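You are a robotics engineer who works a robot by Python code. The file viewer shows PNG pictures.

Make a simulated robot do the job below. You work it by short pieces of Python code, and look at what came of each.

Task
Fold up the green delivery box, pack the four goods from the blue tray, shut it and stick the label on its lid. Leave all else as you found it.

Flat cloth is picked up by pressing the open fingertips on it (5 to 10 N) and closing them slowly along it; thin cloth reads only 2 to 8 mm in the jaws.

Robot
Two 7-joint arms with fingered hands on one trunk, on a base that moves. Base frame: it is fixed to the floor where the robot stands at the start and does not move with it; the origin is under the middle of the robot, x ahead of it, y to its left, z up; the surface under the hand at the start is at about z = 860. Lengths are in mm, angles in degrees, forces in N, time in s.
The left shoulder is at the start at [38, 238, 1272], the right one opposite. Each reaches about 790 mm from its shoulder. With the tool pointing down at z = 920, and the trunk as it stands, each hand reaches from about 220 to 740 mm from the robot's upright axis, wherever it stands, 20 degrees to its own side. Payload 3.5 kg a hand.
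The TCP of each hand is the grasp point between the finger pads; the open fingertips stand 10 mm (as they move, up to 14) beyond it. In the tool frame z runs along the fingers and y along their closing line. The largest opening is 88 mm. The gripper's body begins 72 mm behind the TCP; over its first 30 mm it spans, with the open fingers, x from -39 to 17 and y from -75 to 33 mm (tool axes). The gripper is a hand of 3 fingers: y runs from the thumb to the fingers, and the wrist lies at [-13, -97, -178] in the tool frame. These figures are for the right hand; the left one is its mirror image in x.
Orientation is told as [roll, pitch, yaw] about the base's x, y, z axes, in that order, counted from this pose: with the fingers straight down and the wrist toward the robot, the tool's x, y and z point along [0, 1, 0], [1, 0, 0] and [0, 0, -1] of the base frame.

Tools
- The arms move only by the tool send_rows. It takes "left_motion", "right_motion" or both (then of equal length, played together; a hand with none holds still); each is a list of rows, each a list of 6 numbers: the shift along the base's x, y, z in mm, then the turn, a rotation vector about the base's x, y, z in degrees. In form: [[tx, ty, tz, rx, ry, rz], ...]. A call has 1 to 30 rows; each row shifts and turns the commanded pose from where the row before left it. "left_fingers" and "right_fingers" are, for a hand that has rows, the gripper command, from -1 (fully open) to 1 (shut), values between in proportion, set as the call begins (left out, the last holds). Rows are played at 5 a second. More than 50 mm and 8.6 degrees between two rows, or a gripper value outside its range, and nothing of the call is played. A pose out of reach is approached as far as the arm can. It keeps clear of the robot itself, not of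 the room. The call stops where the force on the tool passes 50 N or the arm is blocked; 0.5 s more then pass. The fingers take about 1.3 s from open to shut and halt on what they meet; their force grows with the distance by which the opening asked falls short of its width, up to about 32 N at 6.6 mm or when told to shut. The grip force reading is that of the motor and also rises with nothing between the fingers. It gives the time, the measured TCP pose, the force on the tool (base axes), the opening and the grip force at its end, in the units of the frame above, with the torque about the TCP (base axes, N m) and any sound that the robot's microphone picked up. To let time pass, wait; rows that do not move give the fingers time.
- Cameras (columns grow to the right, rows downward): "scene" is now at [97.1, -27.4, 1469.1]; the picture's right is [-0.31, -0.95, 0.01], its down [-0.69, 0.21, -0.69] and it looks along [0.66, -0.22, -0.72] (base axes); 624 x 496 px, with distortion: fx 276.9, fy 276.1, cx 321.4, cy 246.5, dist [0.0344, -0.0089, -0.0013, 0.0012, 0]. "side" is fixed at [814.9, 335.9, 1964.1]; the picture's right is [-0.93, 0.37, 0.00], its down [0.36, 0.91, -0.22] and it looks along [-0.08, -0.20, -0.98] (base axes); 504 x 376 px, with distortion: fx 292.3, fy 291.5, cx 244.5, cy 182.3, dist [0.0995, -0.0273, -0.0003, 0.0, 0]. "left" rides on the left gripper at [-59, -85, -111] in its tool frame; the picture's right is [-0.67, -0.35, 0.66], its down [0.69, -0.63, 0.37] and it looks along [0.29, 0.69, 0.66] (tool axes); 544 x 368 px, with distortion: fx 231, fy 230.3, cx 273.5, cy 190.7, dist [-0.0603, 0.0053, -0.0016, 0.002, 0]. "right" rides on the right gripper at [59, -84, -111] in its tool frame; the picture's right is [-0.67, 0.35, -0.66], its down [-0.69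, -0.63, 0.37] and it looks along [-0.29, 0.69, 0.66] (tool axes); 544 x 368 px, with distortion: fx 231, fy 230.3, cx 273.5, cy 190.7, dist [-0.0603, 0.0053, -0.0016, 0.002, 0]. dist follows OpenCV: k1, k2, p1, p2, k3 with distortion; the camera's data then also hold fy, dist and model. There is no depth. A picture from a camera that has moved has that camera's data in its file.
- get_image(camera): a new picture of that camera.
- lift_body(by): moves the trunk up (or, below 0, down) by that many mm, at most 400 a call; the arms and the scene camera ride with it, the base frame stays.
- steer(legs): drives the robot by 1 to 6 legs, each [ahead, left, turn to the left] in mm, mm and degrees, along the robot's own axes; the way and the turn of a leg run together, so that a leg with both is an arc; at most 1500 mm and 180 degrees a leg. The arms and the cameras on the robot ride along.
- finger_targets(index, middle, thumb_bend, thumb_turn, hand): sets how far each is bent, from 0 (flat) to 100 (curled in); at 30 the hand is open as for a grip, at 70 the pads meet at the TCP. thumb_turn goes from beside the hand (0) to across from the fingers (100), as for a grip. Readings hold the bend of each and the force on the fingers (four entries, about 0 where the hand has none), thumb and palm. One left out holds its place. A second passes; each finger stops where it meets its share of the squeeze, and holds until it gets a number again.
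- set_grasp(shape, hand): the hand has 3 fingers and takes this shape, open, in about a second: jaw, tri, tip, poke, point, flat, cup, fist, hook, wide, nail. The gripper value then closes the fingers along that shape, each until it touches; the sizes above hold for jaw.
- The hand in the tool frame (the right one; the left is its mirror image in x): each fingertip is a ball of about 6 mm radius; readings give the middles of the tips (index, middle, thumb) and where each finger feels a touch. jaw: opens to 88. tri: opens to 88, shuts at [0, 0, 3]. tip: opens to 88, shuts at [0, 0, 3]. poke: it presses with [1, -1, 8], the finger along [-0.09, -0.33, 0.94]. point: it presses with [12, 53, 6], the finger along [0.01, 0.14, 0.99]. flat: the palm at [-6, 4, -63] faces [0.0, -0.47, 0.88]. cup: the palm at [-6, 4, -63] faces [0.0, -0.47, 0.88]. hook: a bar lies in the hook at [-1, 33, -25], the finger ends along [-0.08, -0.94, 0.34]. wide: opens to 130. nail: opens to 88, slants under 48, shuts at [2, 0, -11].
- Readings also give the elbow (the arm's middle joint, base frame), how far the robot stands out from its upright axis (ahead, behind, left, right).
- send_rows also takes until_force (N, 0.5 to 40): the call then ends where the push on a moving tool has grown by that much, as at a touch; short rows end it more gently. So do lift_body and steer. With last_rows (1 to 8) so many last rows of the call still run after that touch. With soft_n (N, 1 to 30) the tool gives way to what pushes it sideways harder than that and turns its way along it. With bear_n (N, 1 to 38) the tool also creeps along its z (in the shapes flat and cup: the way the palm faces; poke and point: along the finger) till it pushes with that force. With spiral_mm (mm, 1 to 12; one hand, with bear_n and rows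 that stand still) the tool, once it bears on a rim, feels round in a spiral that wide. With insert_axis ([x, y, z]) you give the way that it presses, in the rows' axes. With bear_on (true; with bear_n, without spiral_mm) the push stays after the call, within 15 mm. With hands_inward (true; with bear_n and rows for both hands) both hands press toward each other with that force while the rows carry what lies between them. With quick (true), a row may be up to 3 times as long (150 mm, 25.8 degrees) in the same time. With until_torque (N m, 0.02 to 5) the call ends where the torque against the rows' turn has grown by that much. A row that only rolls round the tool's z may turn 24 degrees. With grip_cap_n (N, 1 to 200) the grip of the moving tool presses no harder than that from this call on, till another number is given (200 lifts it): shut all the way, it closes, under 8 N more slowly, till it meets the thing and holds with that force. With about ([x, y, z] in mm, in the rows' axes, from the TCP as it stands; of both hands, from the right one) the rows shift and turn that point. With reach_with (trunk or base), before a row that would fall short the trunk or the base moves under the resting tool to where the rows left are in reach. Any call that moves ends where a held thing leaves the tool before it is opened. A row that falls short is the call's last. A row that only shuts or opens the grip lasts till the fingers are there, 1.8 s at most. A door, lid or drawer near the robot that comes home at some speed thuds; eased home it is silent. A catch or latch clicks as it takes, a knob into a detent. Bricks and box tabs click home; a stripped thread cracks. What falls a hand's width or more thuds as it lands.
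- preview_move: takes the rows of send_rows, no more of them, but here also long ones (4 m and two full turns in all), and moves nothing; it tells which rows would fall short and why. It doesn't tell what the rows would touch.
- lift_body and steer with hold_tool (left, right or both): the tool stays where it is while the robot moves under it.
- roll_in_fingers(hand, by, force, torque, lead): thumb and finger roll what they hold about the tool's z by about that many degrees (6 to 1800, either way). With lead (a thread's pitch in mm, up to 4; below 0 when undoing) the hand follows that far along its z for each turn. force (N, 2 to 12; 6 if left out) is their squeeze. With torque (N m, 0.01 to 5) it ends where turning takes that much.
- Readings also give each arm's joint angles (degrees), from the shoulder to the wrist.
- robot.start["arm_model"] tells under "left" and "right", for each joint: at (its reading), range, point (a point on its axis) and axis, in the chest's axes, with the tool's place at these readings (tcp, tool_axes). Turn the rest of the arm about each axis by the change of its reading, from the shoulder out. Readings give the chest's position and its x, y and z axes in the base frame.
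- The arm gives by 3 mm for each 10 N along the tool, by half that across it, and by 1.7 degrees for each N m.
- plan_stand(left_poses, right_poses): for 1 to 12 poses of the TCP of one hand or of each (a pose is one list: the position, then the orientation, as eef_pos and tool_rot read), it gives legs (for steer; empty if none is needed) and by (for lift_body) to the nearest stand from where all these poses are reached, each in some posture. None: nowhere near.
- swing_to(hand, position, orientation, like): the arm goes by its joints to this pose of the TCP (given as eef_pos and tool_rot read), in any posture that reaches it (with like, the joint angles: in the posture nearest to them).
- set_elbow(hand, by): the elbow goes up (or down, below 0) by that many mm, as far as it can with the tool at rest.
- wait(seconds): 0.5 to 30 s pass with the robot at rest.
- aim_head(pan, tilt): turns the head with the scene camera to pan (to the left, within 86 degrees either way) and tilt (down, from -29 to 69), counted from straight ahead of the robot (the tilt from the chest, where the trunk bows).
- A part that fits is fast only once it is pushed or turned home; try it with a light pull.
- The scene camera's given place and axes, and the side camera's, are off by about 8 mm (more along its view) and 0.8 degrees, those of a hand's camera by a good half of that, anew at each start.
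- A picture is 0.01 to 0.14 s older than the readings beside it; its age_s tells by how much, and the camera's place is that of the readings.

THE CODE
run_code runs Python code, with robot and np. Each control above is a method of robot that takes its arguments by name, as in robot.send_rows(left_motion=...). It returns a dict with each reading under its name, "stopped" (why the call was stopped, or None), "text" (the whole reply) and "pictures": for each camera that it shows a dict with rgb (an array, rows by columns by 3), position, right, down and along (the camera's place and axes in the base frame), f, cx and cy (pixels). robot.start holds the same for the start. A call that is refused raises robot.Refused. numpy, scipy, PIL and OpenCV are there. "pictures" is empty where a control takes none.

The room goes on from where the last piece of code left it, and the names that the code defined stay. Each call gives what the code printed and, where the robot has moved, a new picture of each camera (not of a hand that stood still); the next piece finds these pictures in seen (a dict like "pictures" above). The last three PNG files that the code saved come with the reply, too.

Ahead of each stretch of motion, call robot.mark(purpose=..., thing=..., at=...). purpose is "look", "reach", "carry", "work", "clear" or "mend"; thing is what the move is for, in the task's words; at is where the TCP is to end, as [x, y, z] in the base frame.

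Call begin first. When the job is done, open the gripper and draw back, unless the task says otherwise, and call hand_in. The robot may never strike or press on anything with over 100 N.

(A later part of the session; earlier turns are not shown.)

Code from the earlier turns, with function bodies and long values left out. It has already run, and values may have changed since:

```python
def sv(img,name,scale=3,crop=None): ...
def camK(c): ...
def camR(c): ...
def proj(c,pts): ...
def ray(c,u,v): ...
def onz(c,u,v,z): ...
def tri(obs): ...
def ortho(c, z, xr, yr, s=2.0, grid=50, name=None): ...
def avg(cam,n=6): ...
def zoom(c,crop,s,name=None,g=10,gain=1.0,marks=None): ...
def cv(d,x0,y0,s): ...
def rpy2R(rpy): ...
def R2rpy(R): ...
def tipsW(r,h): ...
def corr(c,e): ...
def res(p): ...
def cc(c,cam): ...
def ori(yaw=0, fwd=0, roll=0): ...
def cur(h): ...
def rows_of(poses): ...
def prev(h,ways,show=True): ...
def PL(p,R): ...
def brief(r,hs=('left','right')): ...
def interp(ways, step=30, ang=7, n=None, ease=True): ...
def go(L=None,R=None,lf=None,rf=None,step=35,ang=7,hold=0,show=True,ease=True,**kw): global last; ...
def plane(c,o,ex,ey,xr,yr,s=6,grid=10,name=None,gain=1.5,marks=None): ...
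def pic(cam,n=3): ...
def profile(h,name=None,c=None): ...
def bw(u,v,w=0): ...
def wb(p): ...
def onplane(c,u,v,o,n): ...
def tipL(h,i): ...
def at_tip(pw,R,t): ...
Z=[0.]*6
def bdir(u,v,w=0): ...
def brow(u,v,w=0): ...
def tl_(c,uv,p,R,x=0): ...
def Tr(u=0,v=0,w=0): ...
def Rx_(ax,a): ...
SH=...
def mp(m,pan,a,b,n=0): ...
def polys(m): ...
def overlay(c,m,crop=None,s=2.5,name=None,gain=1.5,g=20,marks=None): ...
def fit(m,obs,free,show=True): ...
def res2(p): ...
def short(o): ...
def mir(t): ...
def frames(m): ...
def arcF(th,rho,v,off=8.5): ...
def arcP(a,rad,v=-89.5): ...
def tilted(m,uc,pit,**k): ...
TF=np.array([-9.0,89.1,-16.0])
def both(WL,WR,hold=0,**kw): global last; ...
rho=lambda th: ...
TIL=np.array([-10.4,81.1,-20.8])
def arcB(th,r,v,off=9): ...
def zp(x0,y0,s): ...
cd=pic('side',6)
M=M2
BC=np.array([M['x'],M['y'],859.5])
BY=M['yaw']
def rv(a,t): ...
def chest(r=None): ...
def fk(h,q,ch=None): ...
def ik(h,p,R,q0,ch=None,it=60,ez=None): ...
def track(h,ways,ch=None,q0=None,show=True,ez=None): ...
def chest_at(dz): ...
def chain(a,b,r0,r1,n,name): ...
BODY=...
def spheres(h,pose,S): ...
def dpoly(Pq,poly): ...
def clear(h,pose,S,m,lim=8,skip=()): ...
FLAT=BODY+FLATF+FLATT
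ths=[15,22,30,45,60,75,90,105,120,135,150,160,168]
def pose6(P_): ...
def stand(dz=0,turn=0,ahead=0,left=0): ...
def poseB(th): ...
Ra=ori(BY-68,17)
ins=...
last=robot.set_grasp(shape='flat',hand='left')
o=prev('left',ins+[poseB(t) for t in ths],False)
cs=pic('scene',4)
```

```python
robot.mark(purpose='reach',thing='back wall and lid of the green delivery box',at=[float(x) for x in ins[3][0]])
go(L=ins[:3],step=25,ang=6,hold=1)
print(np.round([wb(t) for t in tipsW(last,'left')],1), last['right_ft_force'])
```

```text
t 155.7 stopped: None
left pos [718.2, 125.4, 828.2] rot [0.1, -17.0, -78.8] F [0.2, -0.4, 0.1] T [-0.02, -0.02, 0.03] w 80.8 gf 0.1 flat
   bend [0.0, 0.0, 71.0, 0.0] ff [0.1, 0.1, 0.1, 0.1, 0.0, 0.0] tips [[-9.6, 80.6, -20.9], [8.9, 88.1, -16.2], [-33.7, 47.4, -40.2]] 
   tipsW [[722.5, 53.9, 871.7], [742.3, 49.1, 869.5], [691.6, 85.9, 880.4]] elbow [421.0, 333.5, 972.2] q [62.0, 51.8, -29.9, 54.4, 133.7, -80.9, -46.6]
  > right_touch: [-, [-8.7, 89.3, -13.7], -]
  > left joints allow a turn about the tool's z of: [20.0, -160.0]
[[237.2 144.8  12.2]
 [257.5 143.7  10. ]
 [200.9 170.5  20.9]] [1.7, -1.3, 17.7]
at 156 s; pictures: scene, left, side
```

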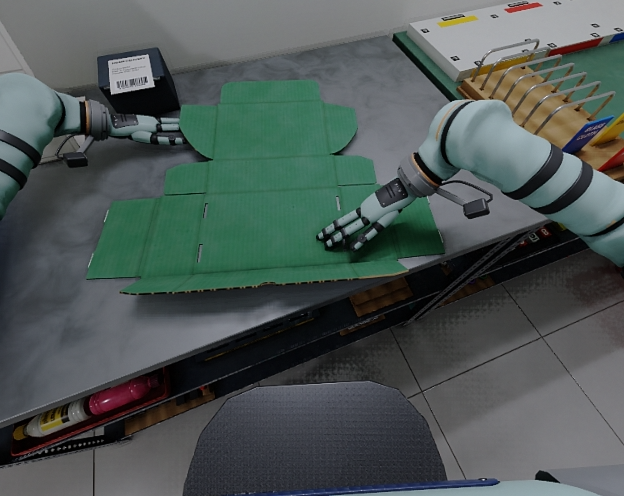

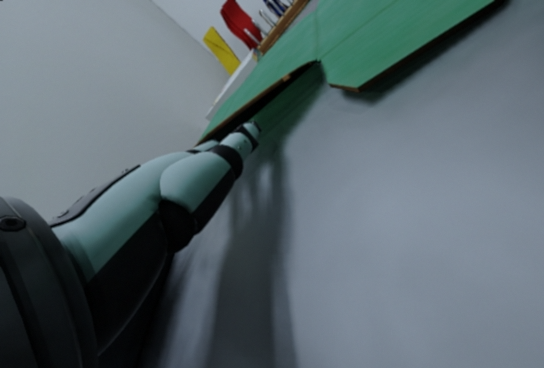

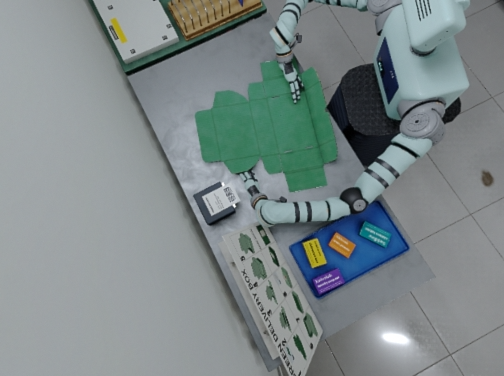

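```python
def mind(h,pose,S,m,pans):
    C_,r_,nm=spheres(h,pose,S); f=frames(m)
    return min((dpoly((C_-f[k][:3,3])@f[k][:3,:3],SH[k])-r_).min() for k in pans)
def poseB(th,extra=0):
    r=np.interp(th,[15,60,110,135,168],[170,160,150,130,85]); v=np.interp(th,[15,110,168],[76,66,50])
    R=ori(BY+np.interp(th,[15,50,110,168],[-70,-84,-92,-75]),np.interp(th,[12,25,50,100,135,168],[18,28,32,24,12,5]),np.interp(th,[10,15,45,100,150],[0,6,30,40,0]))
    m=dict(M,B=th,lid=0)
    for off in np.arange(50,4,-0.5):
        P_=at_tip(arcB(th,r,v,off),R,TIL)
        if mind('left',P_,FLAT,m,('lid','wL','B'))<=0: break
    return at_tip(arcB(th,r,v,off+extra),R,TIL)
ths=[16,20,25,30,37,45,52,60,68,75,82,90,98,105,112,120,128,135,143,150,156,162,168]
PB={t:poseB(t) for t in ths}
for t in ths: print(t,np.round(wb(PB[t][0]+PB[t][1]@TIL)),clear('left',PB[t],FLAT,dict(M,B=t,lid=0),5),'cam z',round(spheres('left',PB[t],BODY)[0][-1][2]))
track('left',[PB[t] for t in ths[::2]]);
print(short(prev('left',[ins[3]]+[PB[t] for t in ths],False)))
```

```text
16 [250.  76.  26.] {'thumb-lid': 0, 'thumb-wL': 0, 'palm-wL': 0} cam z 908
20 [246.  75.  39.] {'thumb-lid': 0, 'thumb-wL': 0, 'palm-wL': 3} cam z 908
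25 [240.  75.  55.] {'thumb-lid': 0, 'thumb-wL': 0} cam z 907
30 [234.  74.  69.] {'thumb-lid': 0, 'thumb-wL': 0} cam z 915
37 [223.  74.  87.] {'thumb-lid': 0, 'thumb-wL': 0} cam z 924
45 [208.  73. 105.] {'thumb-lid': 0, 'thumb-wL': 0} cam z 934
52 [195.  72. 118.] {'thumb-lid': 0, 'thumb-wL': 1} cam z 944
60 [179.  71. 130.] {'thumb-lid': 0, 'thumb-wL': 1} cam z 959
68 [162.  70. 140.] {'thumb-lid': 0, 'thumb-wL': 1} cam z 972
75 [146.  70. 147.] {'thumb-lid': 0, 'thumb-wL': 1} cam z 981
82 [130.  69. 153.] {'thumb-lid': 0, 'thumb-wL': 1} cam z 989
90 [110.  68. 157.] {'thumb-lid': 0, 'thumb-wL': 1} cam z 995
98 [ 89.  67. 158.] {'thumb-lid': 0, 'thumb-wL': 1} cam z 998
105 [ 72.  67. 157.] {'thumb-lid': 0, 'thumb-wL': 1} cam z 1006
112 [ 54.  65. 152.] {'thumb-lid': 0, 'thumb-wL': 1} cam z 1014
120 [ 37.  63. 142.] {'thumb-lid': 0, 'thumb-wL': 1} cam z 1019
128 [ 19.  61. 128.] {'thumb-lid': 0, 'thumb-wL': 3} cam z 1021
135 [  5.  59. 112.] {'thumb-lid': 0, 'thumb-wL': 4} cam z 1019
143 [-5. 57. 89.] {'thumb-lid': 0} cam z 1008
150 [-9. 55. 67.] {'index-lid': 2, 'thumb-lid': 0} cam z 997
156 [-9. 53. 53.] {'thumb-lid': 1, 'middle-lid': 5, 'index-lid': 0} cam z 986
162 [-6. 52. 41.] {'middle-B': 2, 'middle-lid': 3, 'index-lid': 0} cam z 978
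168 [-1. 50. 30.] {'index-B': 4, 'middle-B': 0, 'index-lid': 0} cam z 971
[727  54 838] q [ 64  45 -30  56 127 -72 -52] err 0 0.0 elb [430 302 963] wr [700 206 970]
[730  48 863] q [ 63  44 -24  56 132 -74 -62] err 0 0.0 elb [427 303 957] wr [700 215 974]
[728  47 897] q [ 62  46 -21  61 134 -76 -69] err 0 0.0 elb [425 310 960] wr [695 219 999]
[712  45 932] q [ 61  47 -18  66 137 -80 -74] err 0 0.0 elb [422 319 962] wr [ 686  224 1024]
[683  50 958] q [ 58  52 -17  78 135 -76 -69] err 0 0.0 elb [410 348 966] wr [ 654  226 1055]
[653  55 974] q [ 54  57 -16  89 133 -73 -66] err 0 0.0 elb [396 373 969] wr [ 621  229 1074]
[616  61 984] q [ 49  62 -13 101 131 -69 -63] err 0 0.0 elb [375 399 972] wr [ 580  233 1086]
[575  70 977] q [ 47  69 -15 108 132 -69 -51] err 0 0.0 elb [363 423 997] wr [ 551  231 1099]
[524  82 952] q [ 45  78 -19 118 129 -65 -34] err 0 0.0 elb [ 343  447 1029] wr [ 510  223 1097]
[486  87 914] q [ 44  81 -25 123 127 -64 -21] err 0 0.0 elb [ 336  454 1039] wr [ 490  215 1073]
[473  87 881] q [ 44  80 -30 124 122 -62 -14] err 0 0.0 elb [ 336  453 1032] wr [ 484  207 1044]
[475  84 861] q [ 45  79 -34 125 114 -61  -7] err 0 0.0 elb [ 341  449 1026] wr [ 479  197 1030]
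every row is in reach
at 156 s; pictures: scene, side
```

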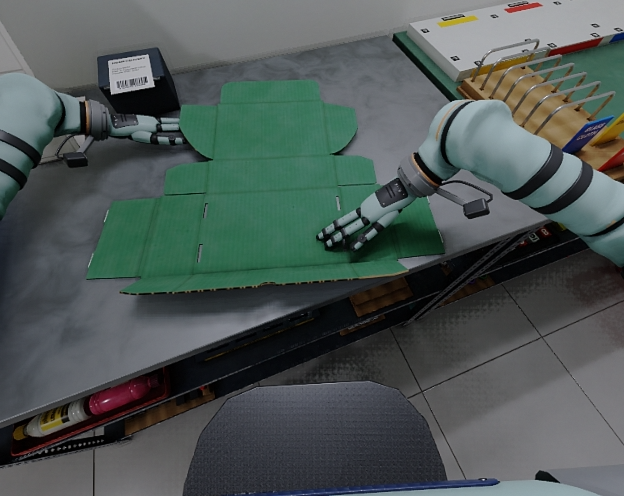

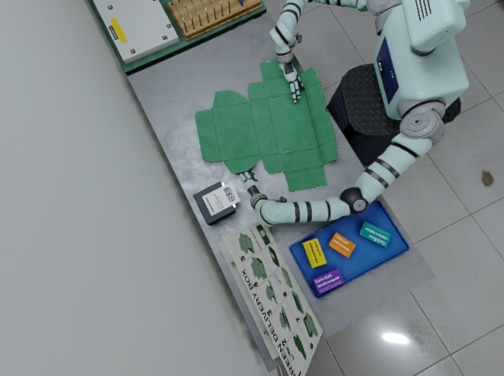

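```python
robot.mark(purpose='work',thing='back wall of the green delivery box',at=[float(x) for x in PB[60][0]])
last=robot.send_rows(right_motion=[Z]*3,bear_n=25,insert_axis=[0,0,-1],bear_on=True); print(last['right_ft_force'],last['right_finger forces'],last['right_eef_pos'])
W=[at_tip(bw(243,126,12),Ra,TIL),ins[3],at_tip(bw(249,92,17),ori(BY-69,18,3),TIL)]+[PB[t] for t in ths if t<=60]
both(W,None); brief(last)
```

```text
[1.7, -3.6, 20.8] [0.0, 22.3, 0.0, 0.1, 0.0, 0.0] [407.2, -203.1, 847.6]
t 159.5 stopped: None
left pos [699.1, 47.6, 944.9] rot [36.8, -25.1, -113.2] F [1.0, 0.9, -1.5] T [0.05, -0.08, 0.0] w 0.0 gf 0.1 flat
   bend [0.0, 0.0, 70.0, 0.0] ff [0.1, 0.1, 0.0, 0.1, 1.9, 0.1] tips [[-10.8, 78.6, -17.8], [8.9, 88.1, -16.2], [-34.1, 47.1, -38.5]] 
   tipsW [[654.6, -7.2, 985.3], [668.4, -17.6, 998.8], [637.7, 32.3, 974.3]] elbow [412.5, 335.2, 963.8] q [59.2, 49.8, -17.6, 73.2, 135.2, -77.0, -70.8]
right pos [408.4, -202.6, 846.8] rot [-0.4, -1.1, 89.2] F [0.2, -2.3, 24.3] T [2.22, -0.24, -0.04] w 80.7 gf 0.0 flat
   bend [1.0, 0.0, 70.0, 0.0] ff [0.0, 24.4, 0.1, 0.1, 0.0, 0.0] tips [[10.3, 79.9, -21.2], [-9.4, 90.0, -16.8], [33.9, 48.0, -40.7]] 
   tipsW [[399.1, -123.0, 869.5], [418.9, -113.1, 865.4], [374.9, -154.9, 888.2]] elbow [207.6, -489.4, 959.0] q [56.8, 54.5, -38.5, 114.5, 122.8, -90.0, -15.0]
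  > left_touch: [-, -, [-36.3, 48.3, -45.0]]
  > right_touch: [-, [-8.9, 90.1, -15.1], -]
  > left joints allow a turn about the tool's z of: [170.0, -50.0]
at 159 s; pictures: scene, right, left, side
```

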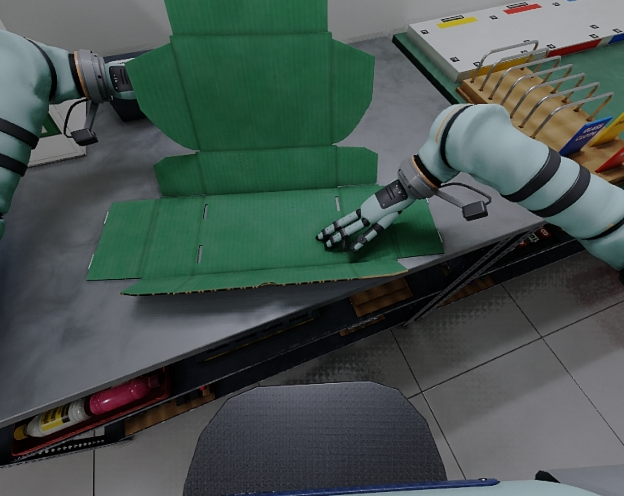

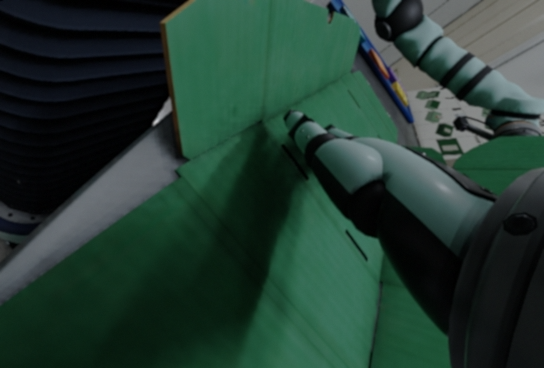

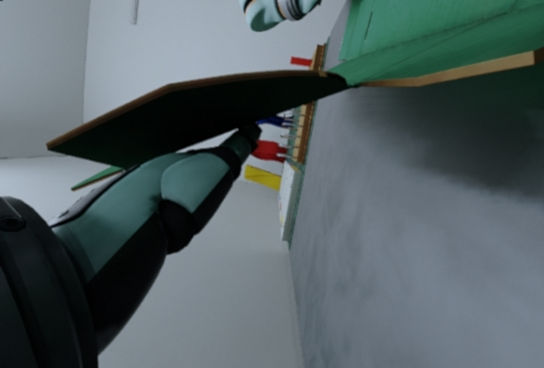

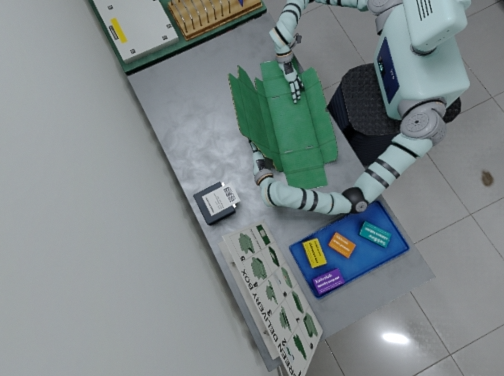

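```python
cs=pic('scene',4); cd=pic('side',4); cl=pic('left',3)
m=dict(M,B=60,lid=0)
overlay(cs,m,(70,0,470,310),3.2,'s.png',1.6); overlay(cd,m,(210,50,350,200),7,'d.png',1.3); overlay(cl,m,None,2.3,'l.png',1.5,40);
```

```text
at 159 s; pictures: s.png, d.png, l.png
```

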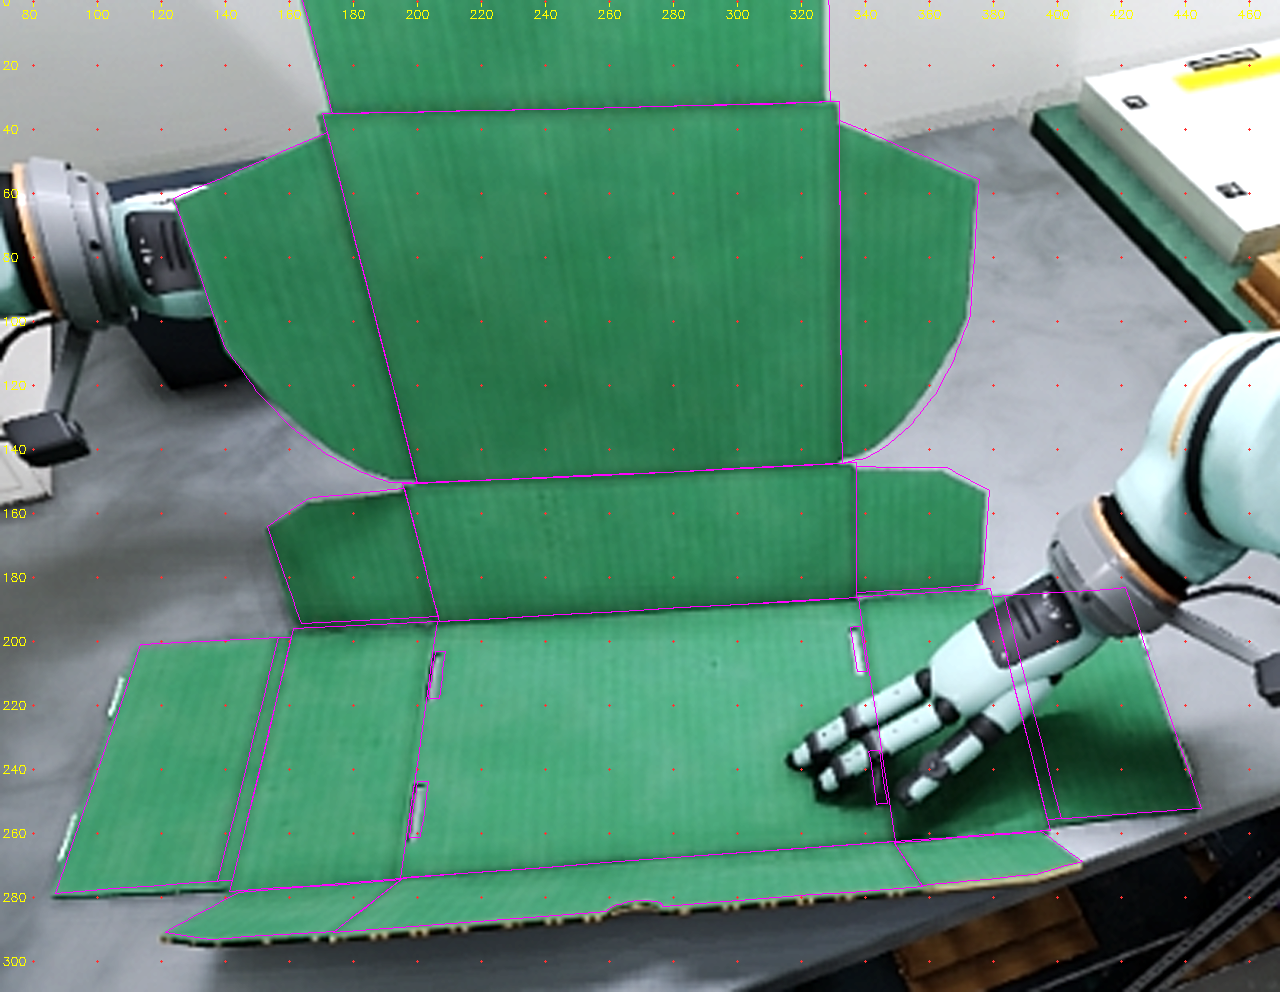

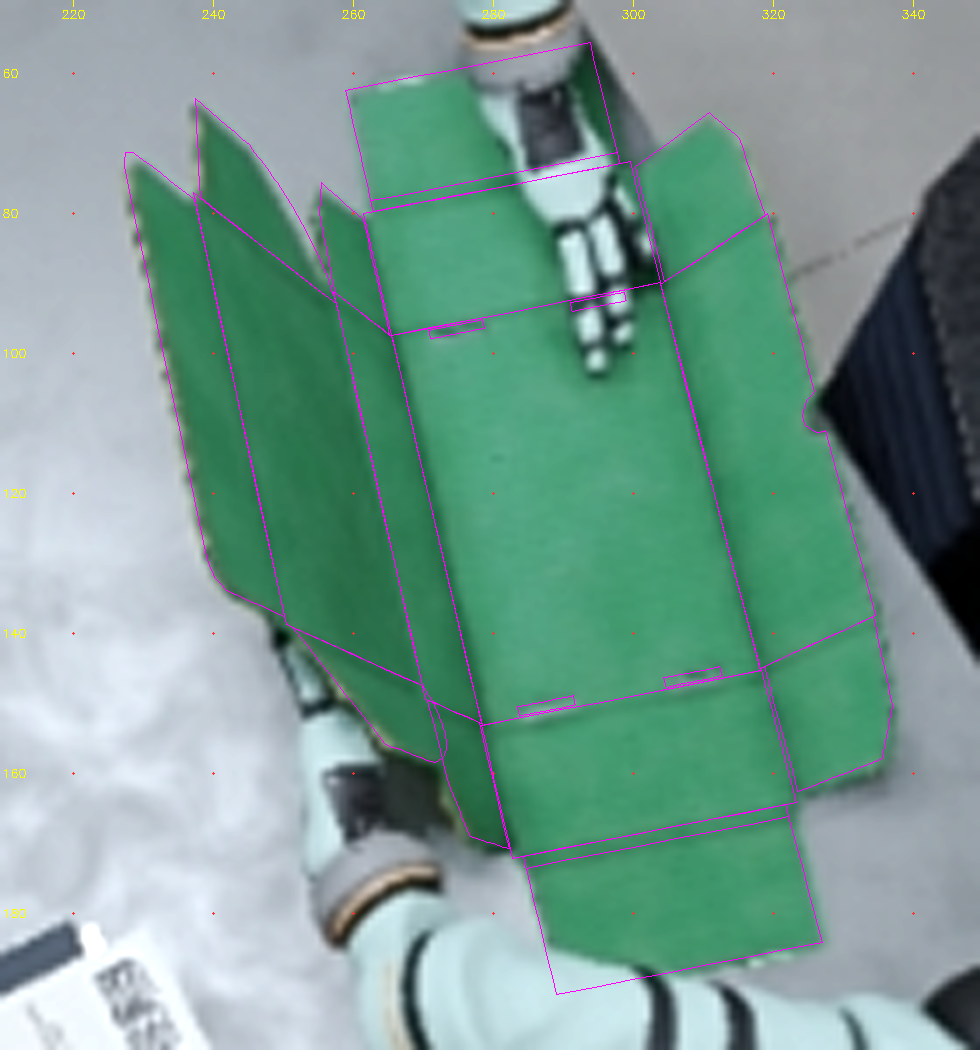

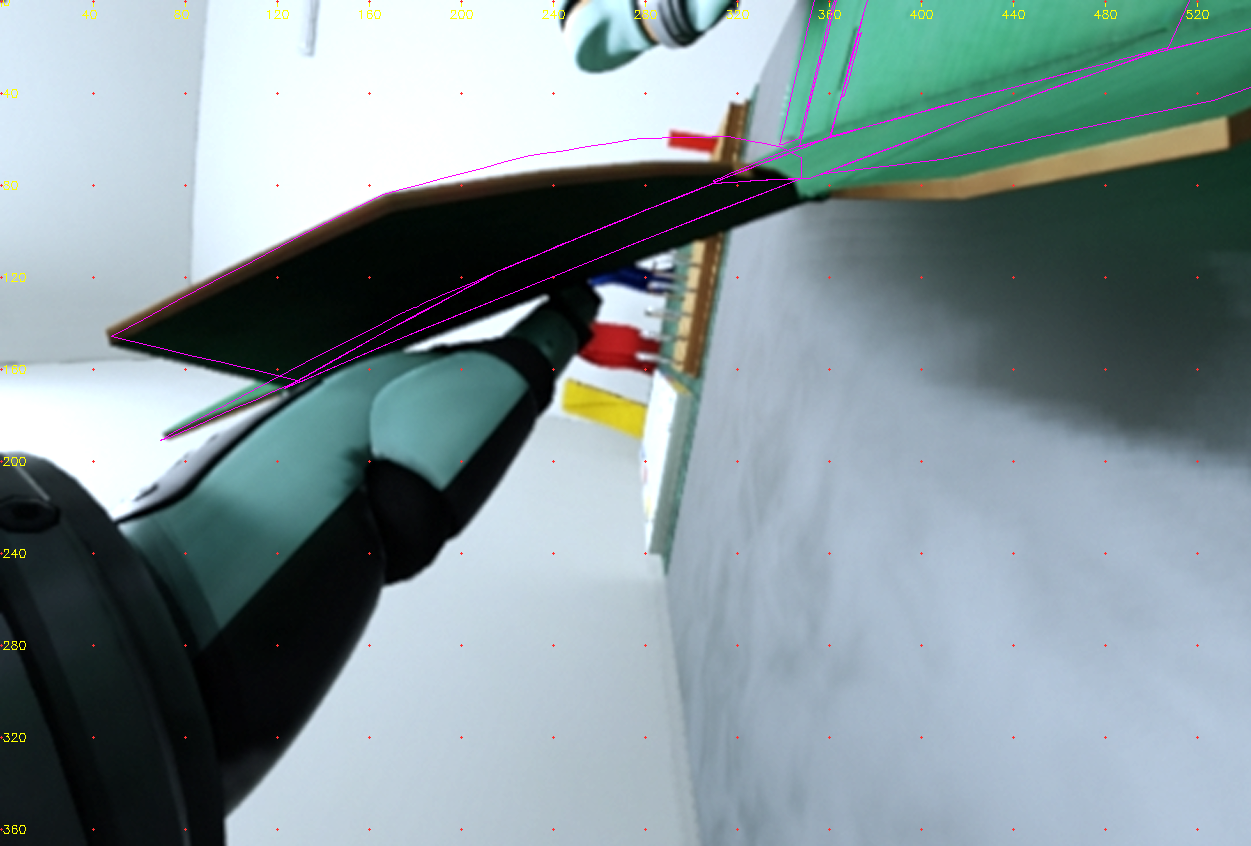

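```python
robot.mark(purpose='work',thing='back wall of the green delivery box',at=[float(x) for x in PB[128][0]])
both([PB[t] for t in ths if 60<t<=128],None); brief(last)
RH1=at_tip(bw(-15,-225,9),ori(62,0),TF)
track('right',[RH1]); print(short(prev('right',[RH1],False)))
print(np.round(onz(cd,665/2.5,25/2.5,860)),np.round(onz(cd,320/2.5,188/2.5,860)))
```

```text
t 161.9 stopped: None
left pos [523.1, 82.9, 953.6] rot [17.8, -14.0, -101.7] F [1.0, -0.4, -0.2] T [-0.04, 0.08, 0.04] w 0.0 gf 0.1 flat
   bend [0.0, 0.0, 32.0, 0.0] ff [0.0, 0.1, 0.1, 0.0, 1.0, 0.0] tips [[-9.7, 79.4, -18.6], [8.9, 88.1, -16.2], [-34.5, 48.5, -40.0]] 
   tipsW [[493.6, 14.0, 987.1], [510.1, 2.8, 992.5], [470.8, 52.5, 992.1]] elbow [340.1, 451.1, 1029.0] q [44.8, 78.3, -18.7, 119.0, 129.6, -64.6, -33.6]
right pos [407.4, -202.5, 847.8] rot [-0.4, -1.2, 89.3] F [0.0, -1.4, 25.5] T [2.28, -0.24, -0.04] w 80.7 gf 0.1 flat
   bend [1.0, 0.0, 70.0, 0.0] ff [0.0, 25.1, 0.0, 0.0, 0.0, 0.1] tips [[10.3, 79.9, -21.2], [-8.9, 88.8, -16.9], [33.9, 48.0, -40.7]] 
   tipsW [[397.9, -122.9, 870.6], [417.3, -114.2, 866.6], [373.8, -154.9, 889.3]] elbow [208.3, -491.1, 958.9] q [57.0, 54.5, -38.4, 114.4, 123.0, -90.0, -14.9]
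  > left_touch: [-, -, [-40.0, 49.6, -34.3]]
  > right_touch: [-, [-9.2, 88.8, -13.9], -]
  > left joints allow a turn about the tool's z of: [230.0, -80.0]
[ 357 -337  852] q [ 28  81 -17 124 122 -72 -15] err 0 0.0 elb [  63 -553 1020] wr [ 322 -429 1030]
every row is in reach
[ 362. -547.  860.] [1003. -476.  860.]
at 162 s; pictures: scene, left, side
```

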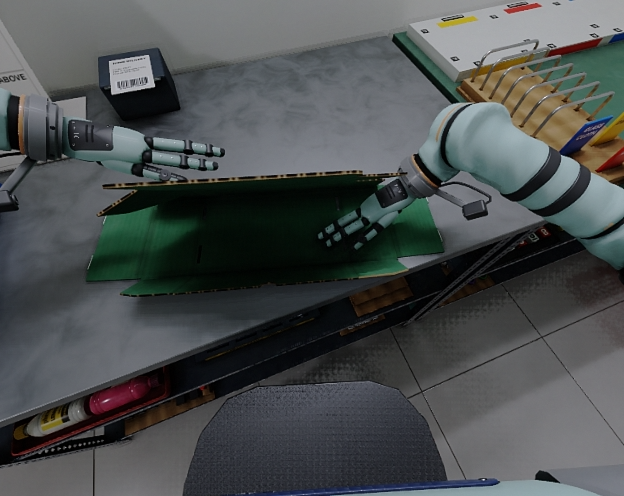

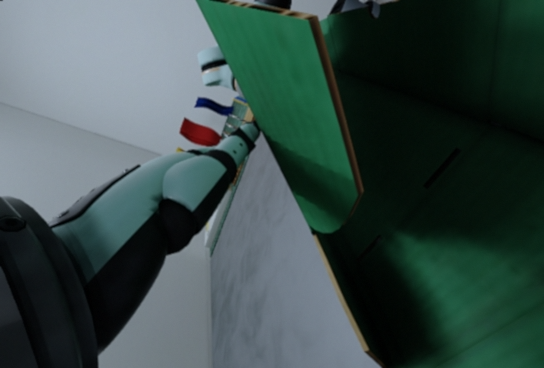

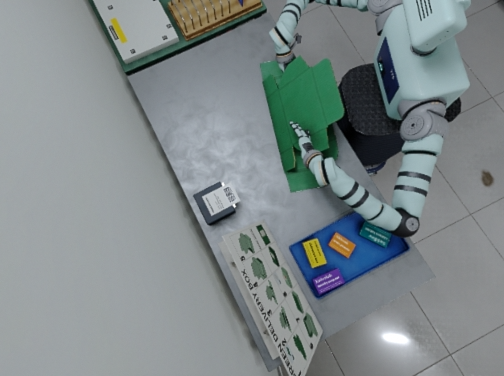

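```python
robot.mark(purpose='work',thing='hold the green delivery box down',at=[float(x) for x in RH1[0]])
p0,R0_=cur('right')
WR=[(p0+np.array([0,0,9.]),R0_),(p0+bdir(0,-14,16),R0_)]
WR+= [x for x in interp([WR[-1],at_tip(bw(-18,-205,24),ori(66,0),TF),at_tip(bw(-15,-225,14),ori(62,0),TF)],32,6)[1:]]
both(None,WR); brief(last,('right',))
last=robot.send_rows(right_motion=[Z]*4,bear_n=14,insert_axis=[0,0,-1],bear_on=True); brief(last)
```

```text
t 164.0 stopped: None
right pos [356.4, -335.1, 851.3] rot [0.3, 2.3, 62.6] F [-0.8, 4.6, 11.0] T [0.79, -0.53, 0.26] w 80.7 gf 0.1 flat
   bend [1.0, 0.0, 70.0, 0.0] ff [0.0, 10.9, 0.0, 0.0, 0.1, 0.1] tips [[10.3, 79.9, -21.2], [-7.3, 91.3, -18.2], [33.9, 48.0, -40.7]] 
   tipsW [[384.5, -258.8, 869.3], [405.3, -256.9, 865.8], [349.3, -275.6, 890.2]] elbow [69.1, -554.9, 1026.1] q [31.5, 81.8, -19.4, 124.1, 122.0, -73.7, -13.6]
  > left_touch: [[-13.0, 85.7, -19.0], -, -]
  > right_touch: [-, [-7.6, 90.4, -15.1], -]
  > right joints allow a turn about the tool's z of: [60.0, -240.0]
t 165.3 stopped: None
left pos [521.2, 84.7, 952.2] rot [18.0, -14.0, -101.7] F [-0.7, 0.0, -1.6] T [-0.01, -0.02, 0.03] w 0.0 gf 0.0 flat
   bend [0.0, 0.0, 32.0, 0.0] ff [0.3, 0.0, 0.1, 0.0, 0.0, 0.0] tips [[-10.0, 80.5, -20.6], [8.9, 88.1, -16.2], [-34.5, 48.5, -40.0]] 
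   tipsW [[490.6, 15.3, 987.7], [508.1, 4.6, 991.1], [468.8, 54.3, 990.5]] elbow [343.4, 450.1, 1034.5] q [44.9, 78.3, -18.7, 119.0, 129.6, -64.6, -33.6]
right pos [355.5, -335.5, 850.1] rot [0.3, 2.1, 63.0] F [-3.1, 4.3, 12.8] T [0.98, -0.65, 0.46] w 80.7 gf 0.1 flat
   bend [1.0, 0.0, 70.0, 0.0] ff [0.1, 12.9, 0.0, 0.0, 0.1, 0.1] tips [[10.3, 79.9, -21.2], [-9.1, 90.4, -17.9], [33.9, 48.0, -40.7]] 
   tipsW [[383.0, -259.0, 868.4], [405.0, -258.6, 864.6], [347.9, -276.1, 889.2]] elbow [66.7, -552.4, 1025.9] q [31.3, 81.7, -19.4, 124.1, 122.0, -73.6, -14.1]
  > left_mean force: [-0.07, -0.19, -0.17]
  > left_touch: [[-12.9, 86.7, -19.8], -, -]
  > right_mean force: [-2.34, 4.05, 12.45]
  > right_touch: [-, [-8.9, 91.3, -15.2], -]
  > right joints allow a turn about the tool's z of: [60.0, -240.0]
at 165 s; pictures: scene, right, side
```

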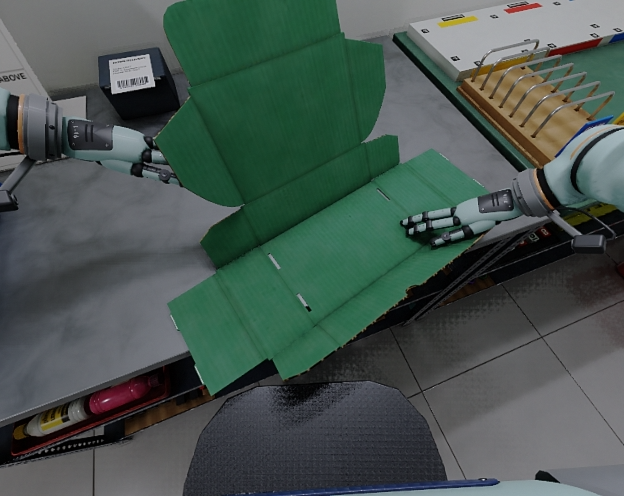

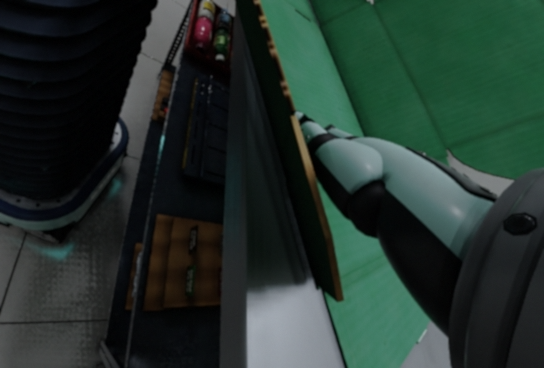

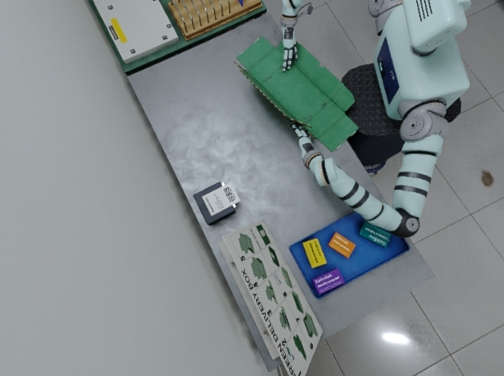

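```python
cs=pic('scene',6); cd=pic('side',6); cl=pic('left',3); cr=pic('right',3)
zoom(cs,(130,0,520,410),2.6,'s.png',20,1.6); zoom(cd,(225,25,375,170),7,'d.png',10,1.3); zoom(cl,(0,0,544,368),2.3,'l.png',40,1.5);
```

```text
at 165 s; pictures: s.png, d.png, l.png
```

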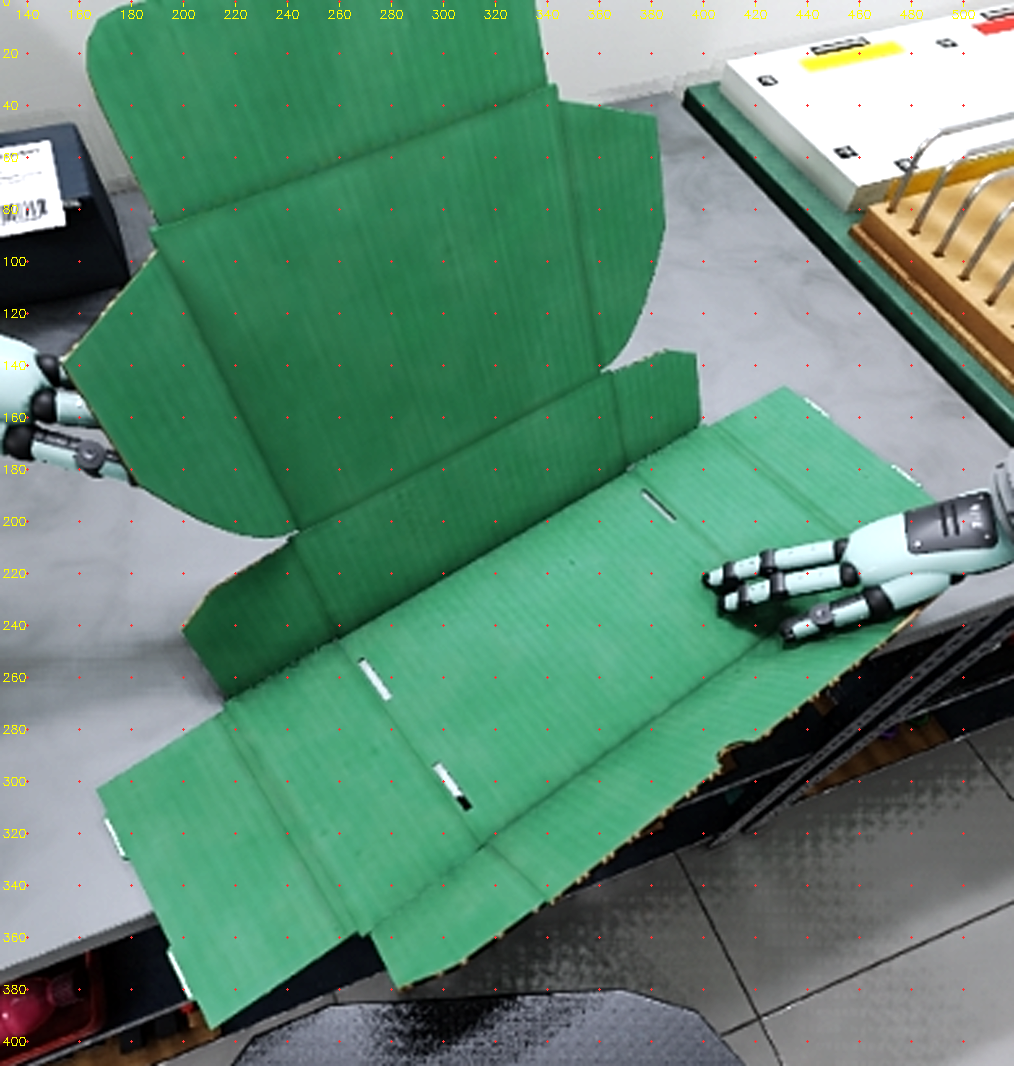

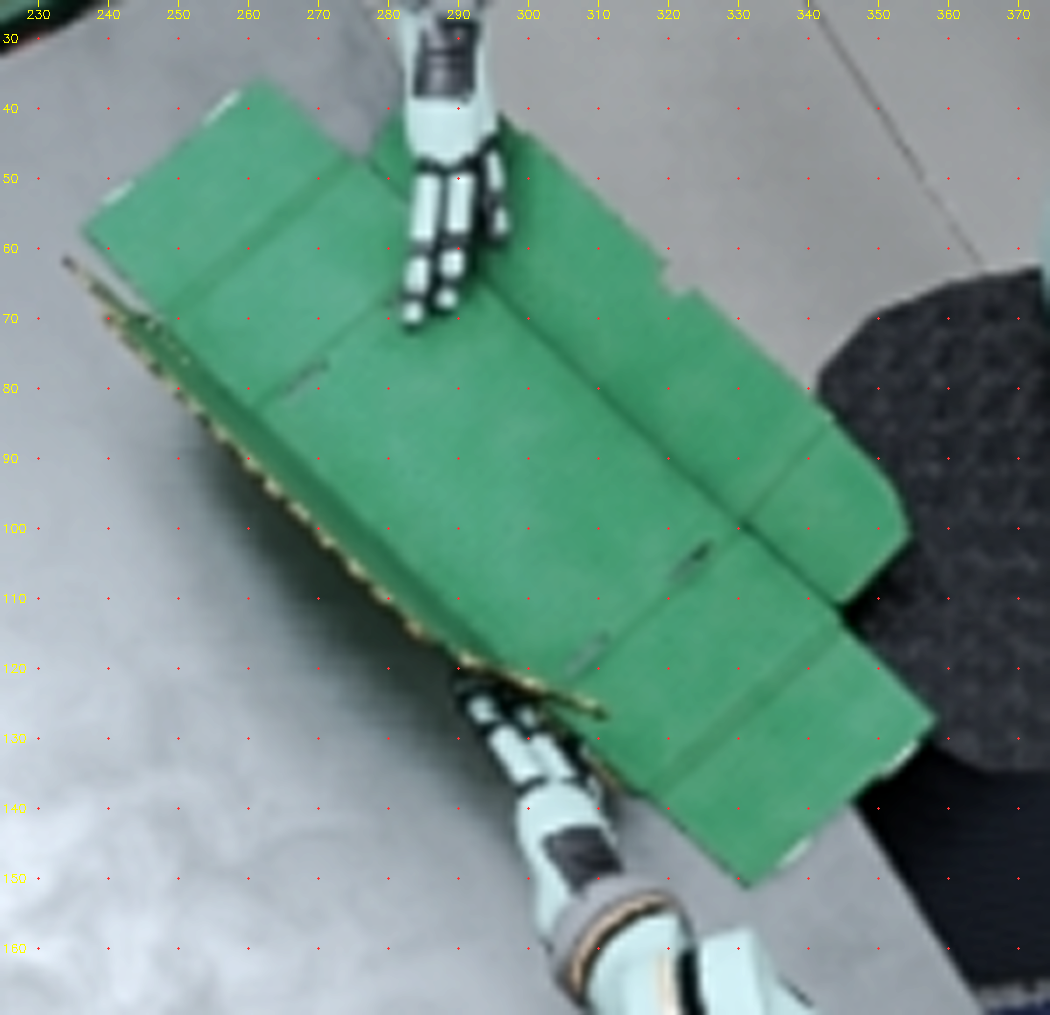

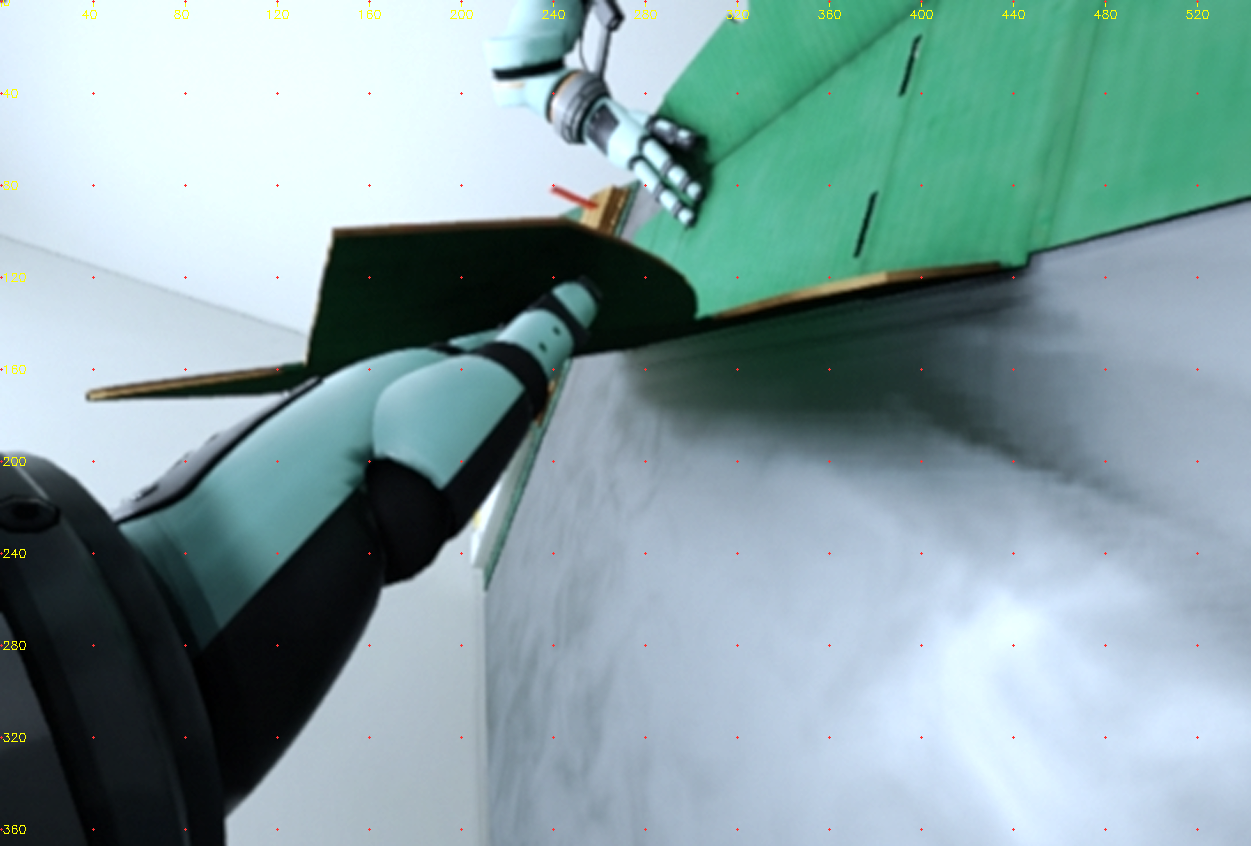

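```python
a=zp(130,0,2.6); b=zp(225,25,7); l=zp(0,0,2.3)
obs=[(cs,('iL',74,72.5),a(96,790)),(cs,('iL',-74,72.5),a(215,1030)),(cs,('iR',74,-72.5),a(785,386)),(cs,('base',79.7,120.8),a(337,637)),(cs,('base',-79.7,120.8),a(483,845)),(cs,('base',79.7,-120.8),a(628,468)),
(cs,('lid',152.5,112),a(150,229)),(cs,('lid',152.5,-112),a(556,85)),(cs,('wR',122.5,-66),a(656,117)),(cs,('wL',122.5,66),a(63,364)),(cs,('lid',0,112),a(298,532)),(cs,('lid',0,-112),a(600,372)),(cs,('eFL',-56.5,74.5),a(399,988)),(cs,('F',-74.5,11.6),a(718,772)),(cs,('F',-74.5,-11.6),a(750,742)),
(cd,('iL',74,72.5),b(749,888)),(cd,('iL',-74,72.5),b(936,717)),(cd,('iR',74,-72.5),b(80,230)),(cd,('iR',-74,-72.5),b(262,76)),(cd,('base',-79.7,120.8),b(746,525)),(cd,('eFL',-56.5,74.5),b(912,538)),(cd,('wL',122.5,66),b(606,715)),(cd,('wR',122.5,-66),b(66,260)),
(cl,('wL',122.5,66),l(333,230)),(cl,('wL',67,66),l(565,218))]
M=fit(dict(M,x=390,y=-150,yaw=20,B=75,lid=0),obs,['x','y','yaw','B','lid','wL','wR','F'])
def setbox():
    global BC,BY
    BC=np.array([M['x'],M['y'],859.5]); BY=M['yaw']
setbox()
overlay(cs,M,(130,0,520,410),2.6,'s.png',1.6); overlay(cd,M,(225,25,375,170),7,'d.png',1.3)
for h in('left','right'): print(h,np.round([wb(t) for t in tipsW(last,h)],1),clear(h,cur(h),FLAT,M,12))
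for q in [('iL',-74,72.5),('iL',74,72.5),('base',-80,121),('base',-80,-121),('iR',-74,-72.5),('iR',74,-72.5),('eFL',-56.5,74.5)]:
    p=mp(M,*q); print(q,np.round(p),'in from edge',round(p[0]-(303.4-0.093*p[1])))
```

```text
{'x': 398.1, 'y': -155.0, 'yaw': 20.3, 'B': 63.8, 'lid': -0.7, 'wL': 22.9, 'wR': 0.6, 'F': 48.2} res [-0.9 -1.2 -2.6 -0.2 -0.3 -0.3 -0.   0.1  0.1 -0.6 -0.6  0.7  0.2  1.3 -0.8  0.4 -0.2 -0.1 -0.7 -0.4  0.5 -0.8  0.4  0.4 -0.6  0.1  0.9 -1.3  1.3  0.4 -0.2
  0.4  0.   0.4 -0.2 -0.3 -0.1 -0.  -0.8 -0.1 -0.6 -0.7 -1.7 -1.2 -0.5 -0.9  2.4 -0.   0.8 -0.4]
left [[145.9 127.7 128.2]
 [158.6 111.5 131.6]
 [138.9 171.8 131. ]] {'index-lid': 8, 'middle-lid': 4, 'thumb-wL': 11, 'index-wL': -1, 'middle-wL': 4}
right [[-50.2 -92.3   8.9]
 [-29.5 -99.5   5.1]
 [-89.1 -96.2  29.7]] {'middle-base': -7, 'index-base': -2, 'index-F': 11, 'thumb-F': 2, 'thumb-eFR': 0, 'index-eFR': 6, 'palm-eFR': 7, 'middle-oR': 5, 'index-table': 2, 'middle-table': -3}
('iL', -74, 72.5) [232.  81. 863.] in from edge -64
('iL', 74, 72.5) [371. 132. 863.] in from edge 80
('base', -80, 121) [281. -69. 863.] in from edge -29
('base', -80, -121) [ 365. -296.  863.] in from edge 34
('iR', -74, -72.5) [ 425. -442.  863.] in from edge 81
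('iR', 74, -72.5) [ 564. -391.  863.] in from edge 224
('eFL', -56.5, 74.5) [221. -14. 905.] in from edge -84
at 165 s; pictures: s.png, d.png
```

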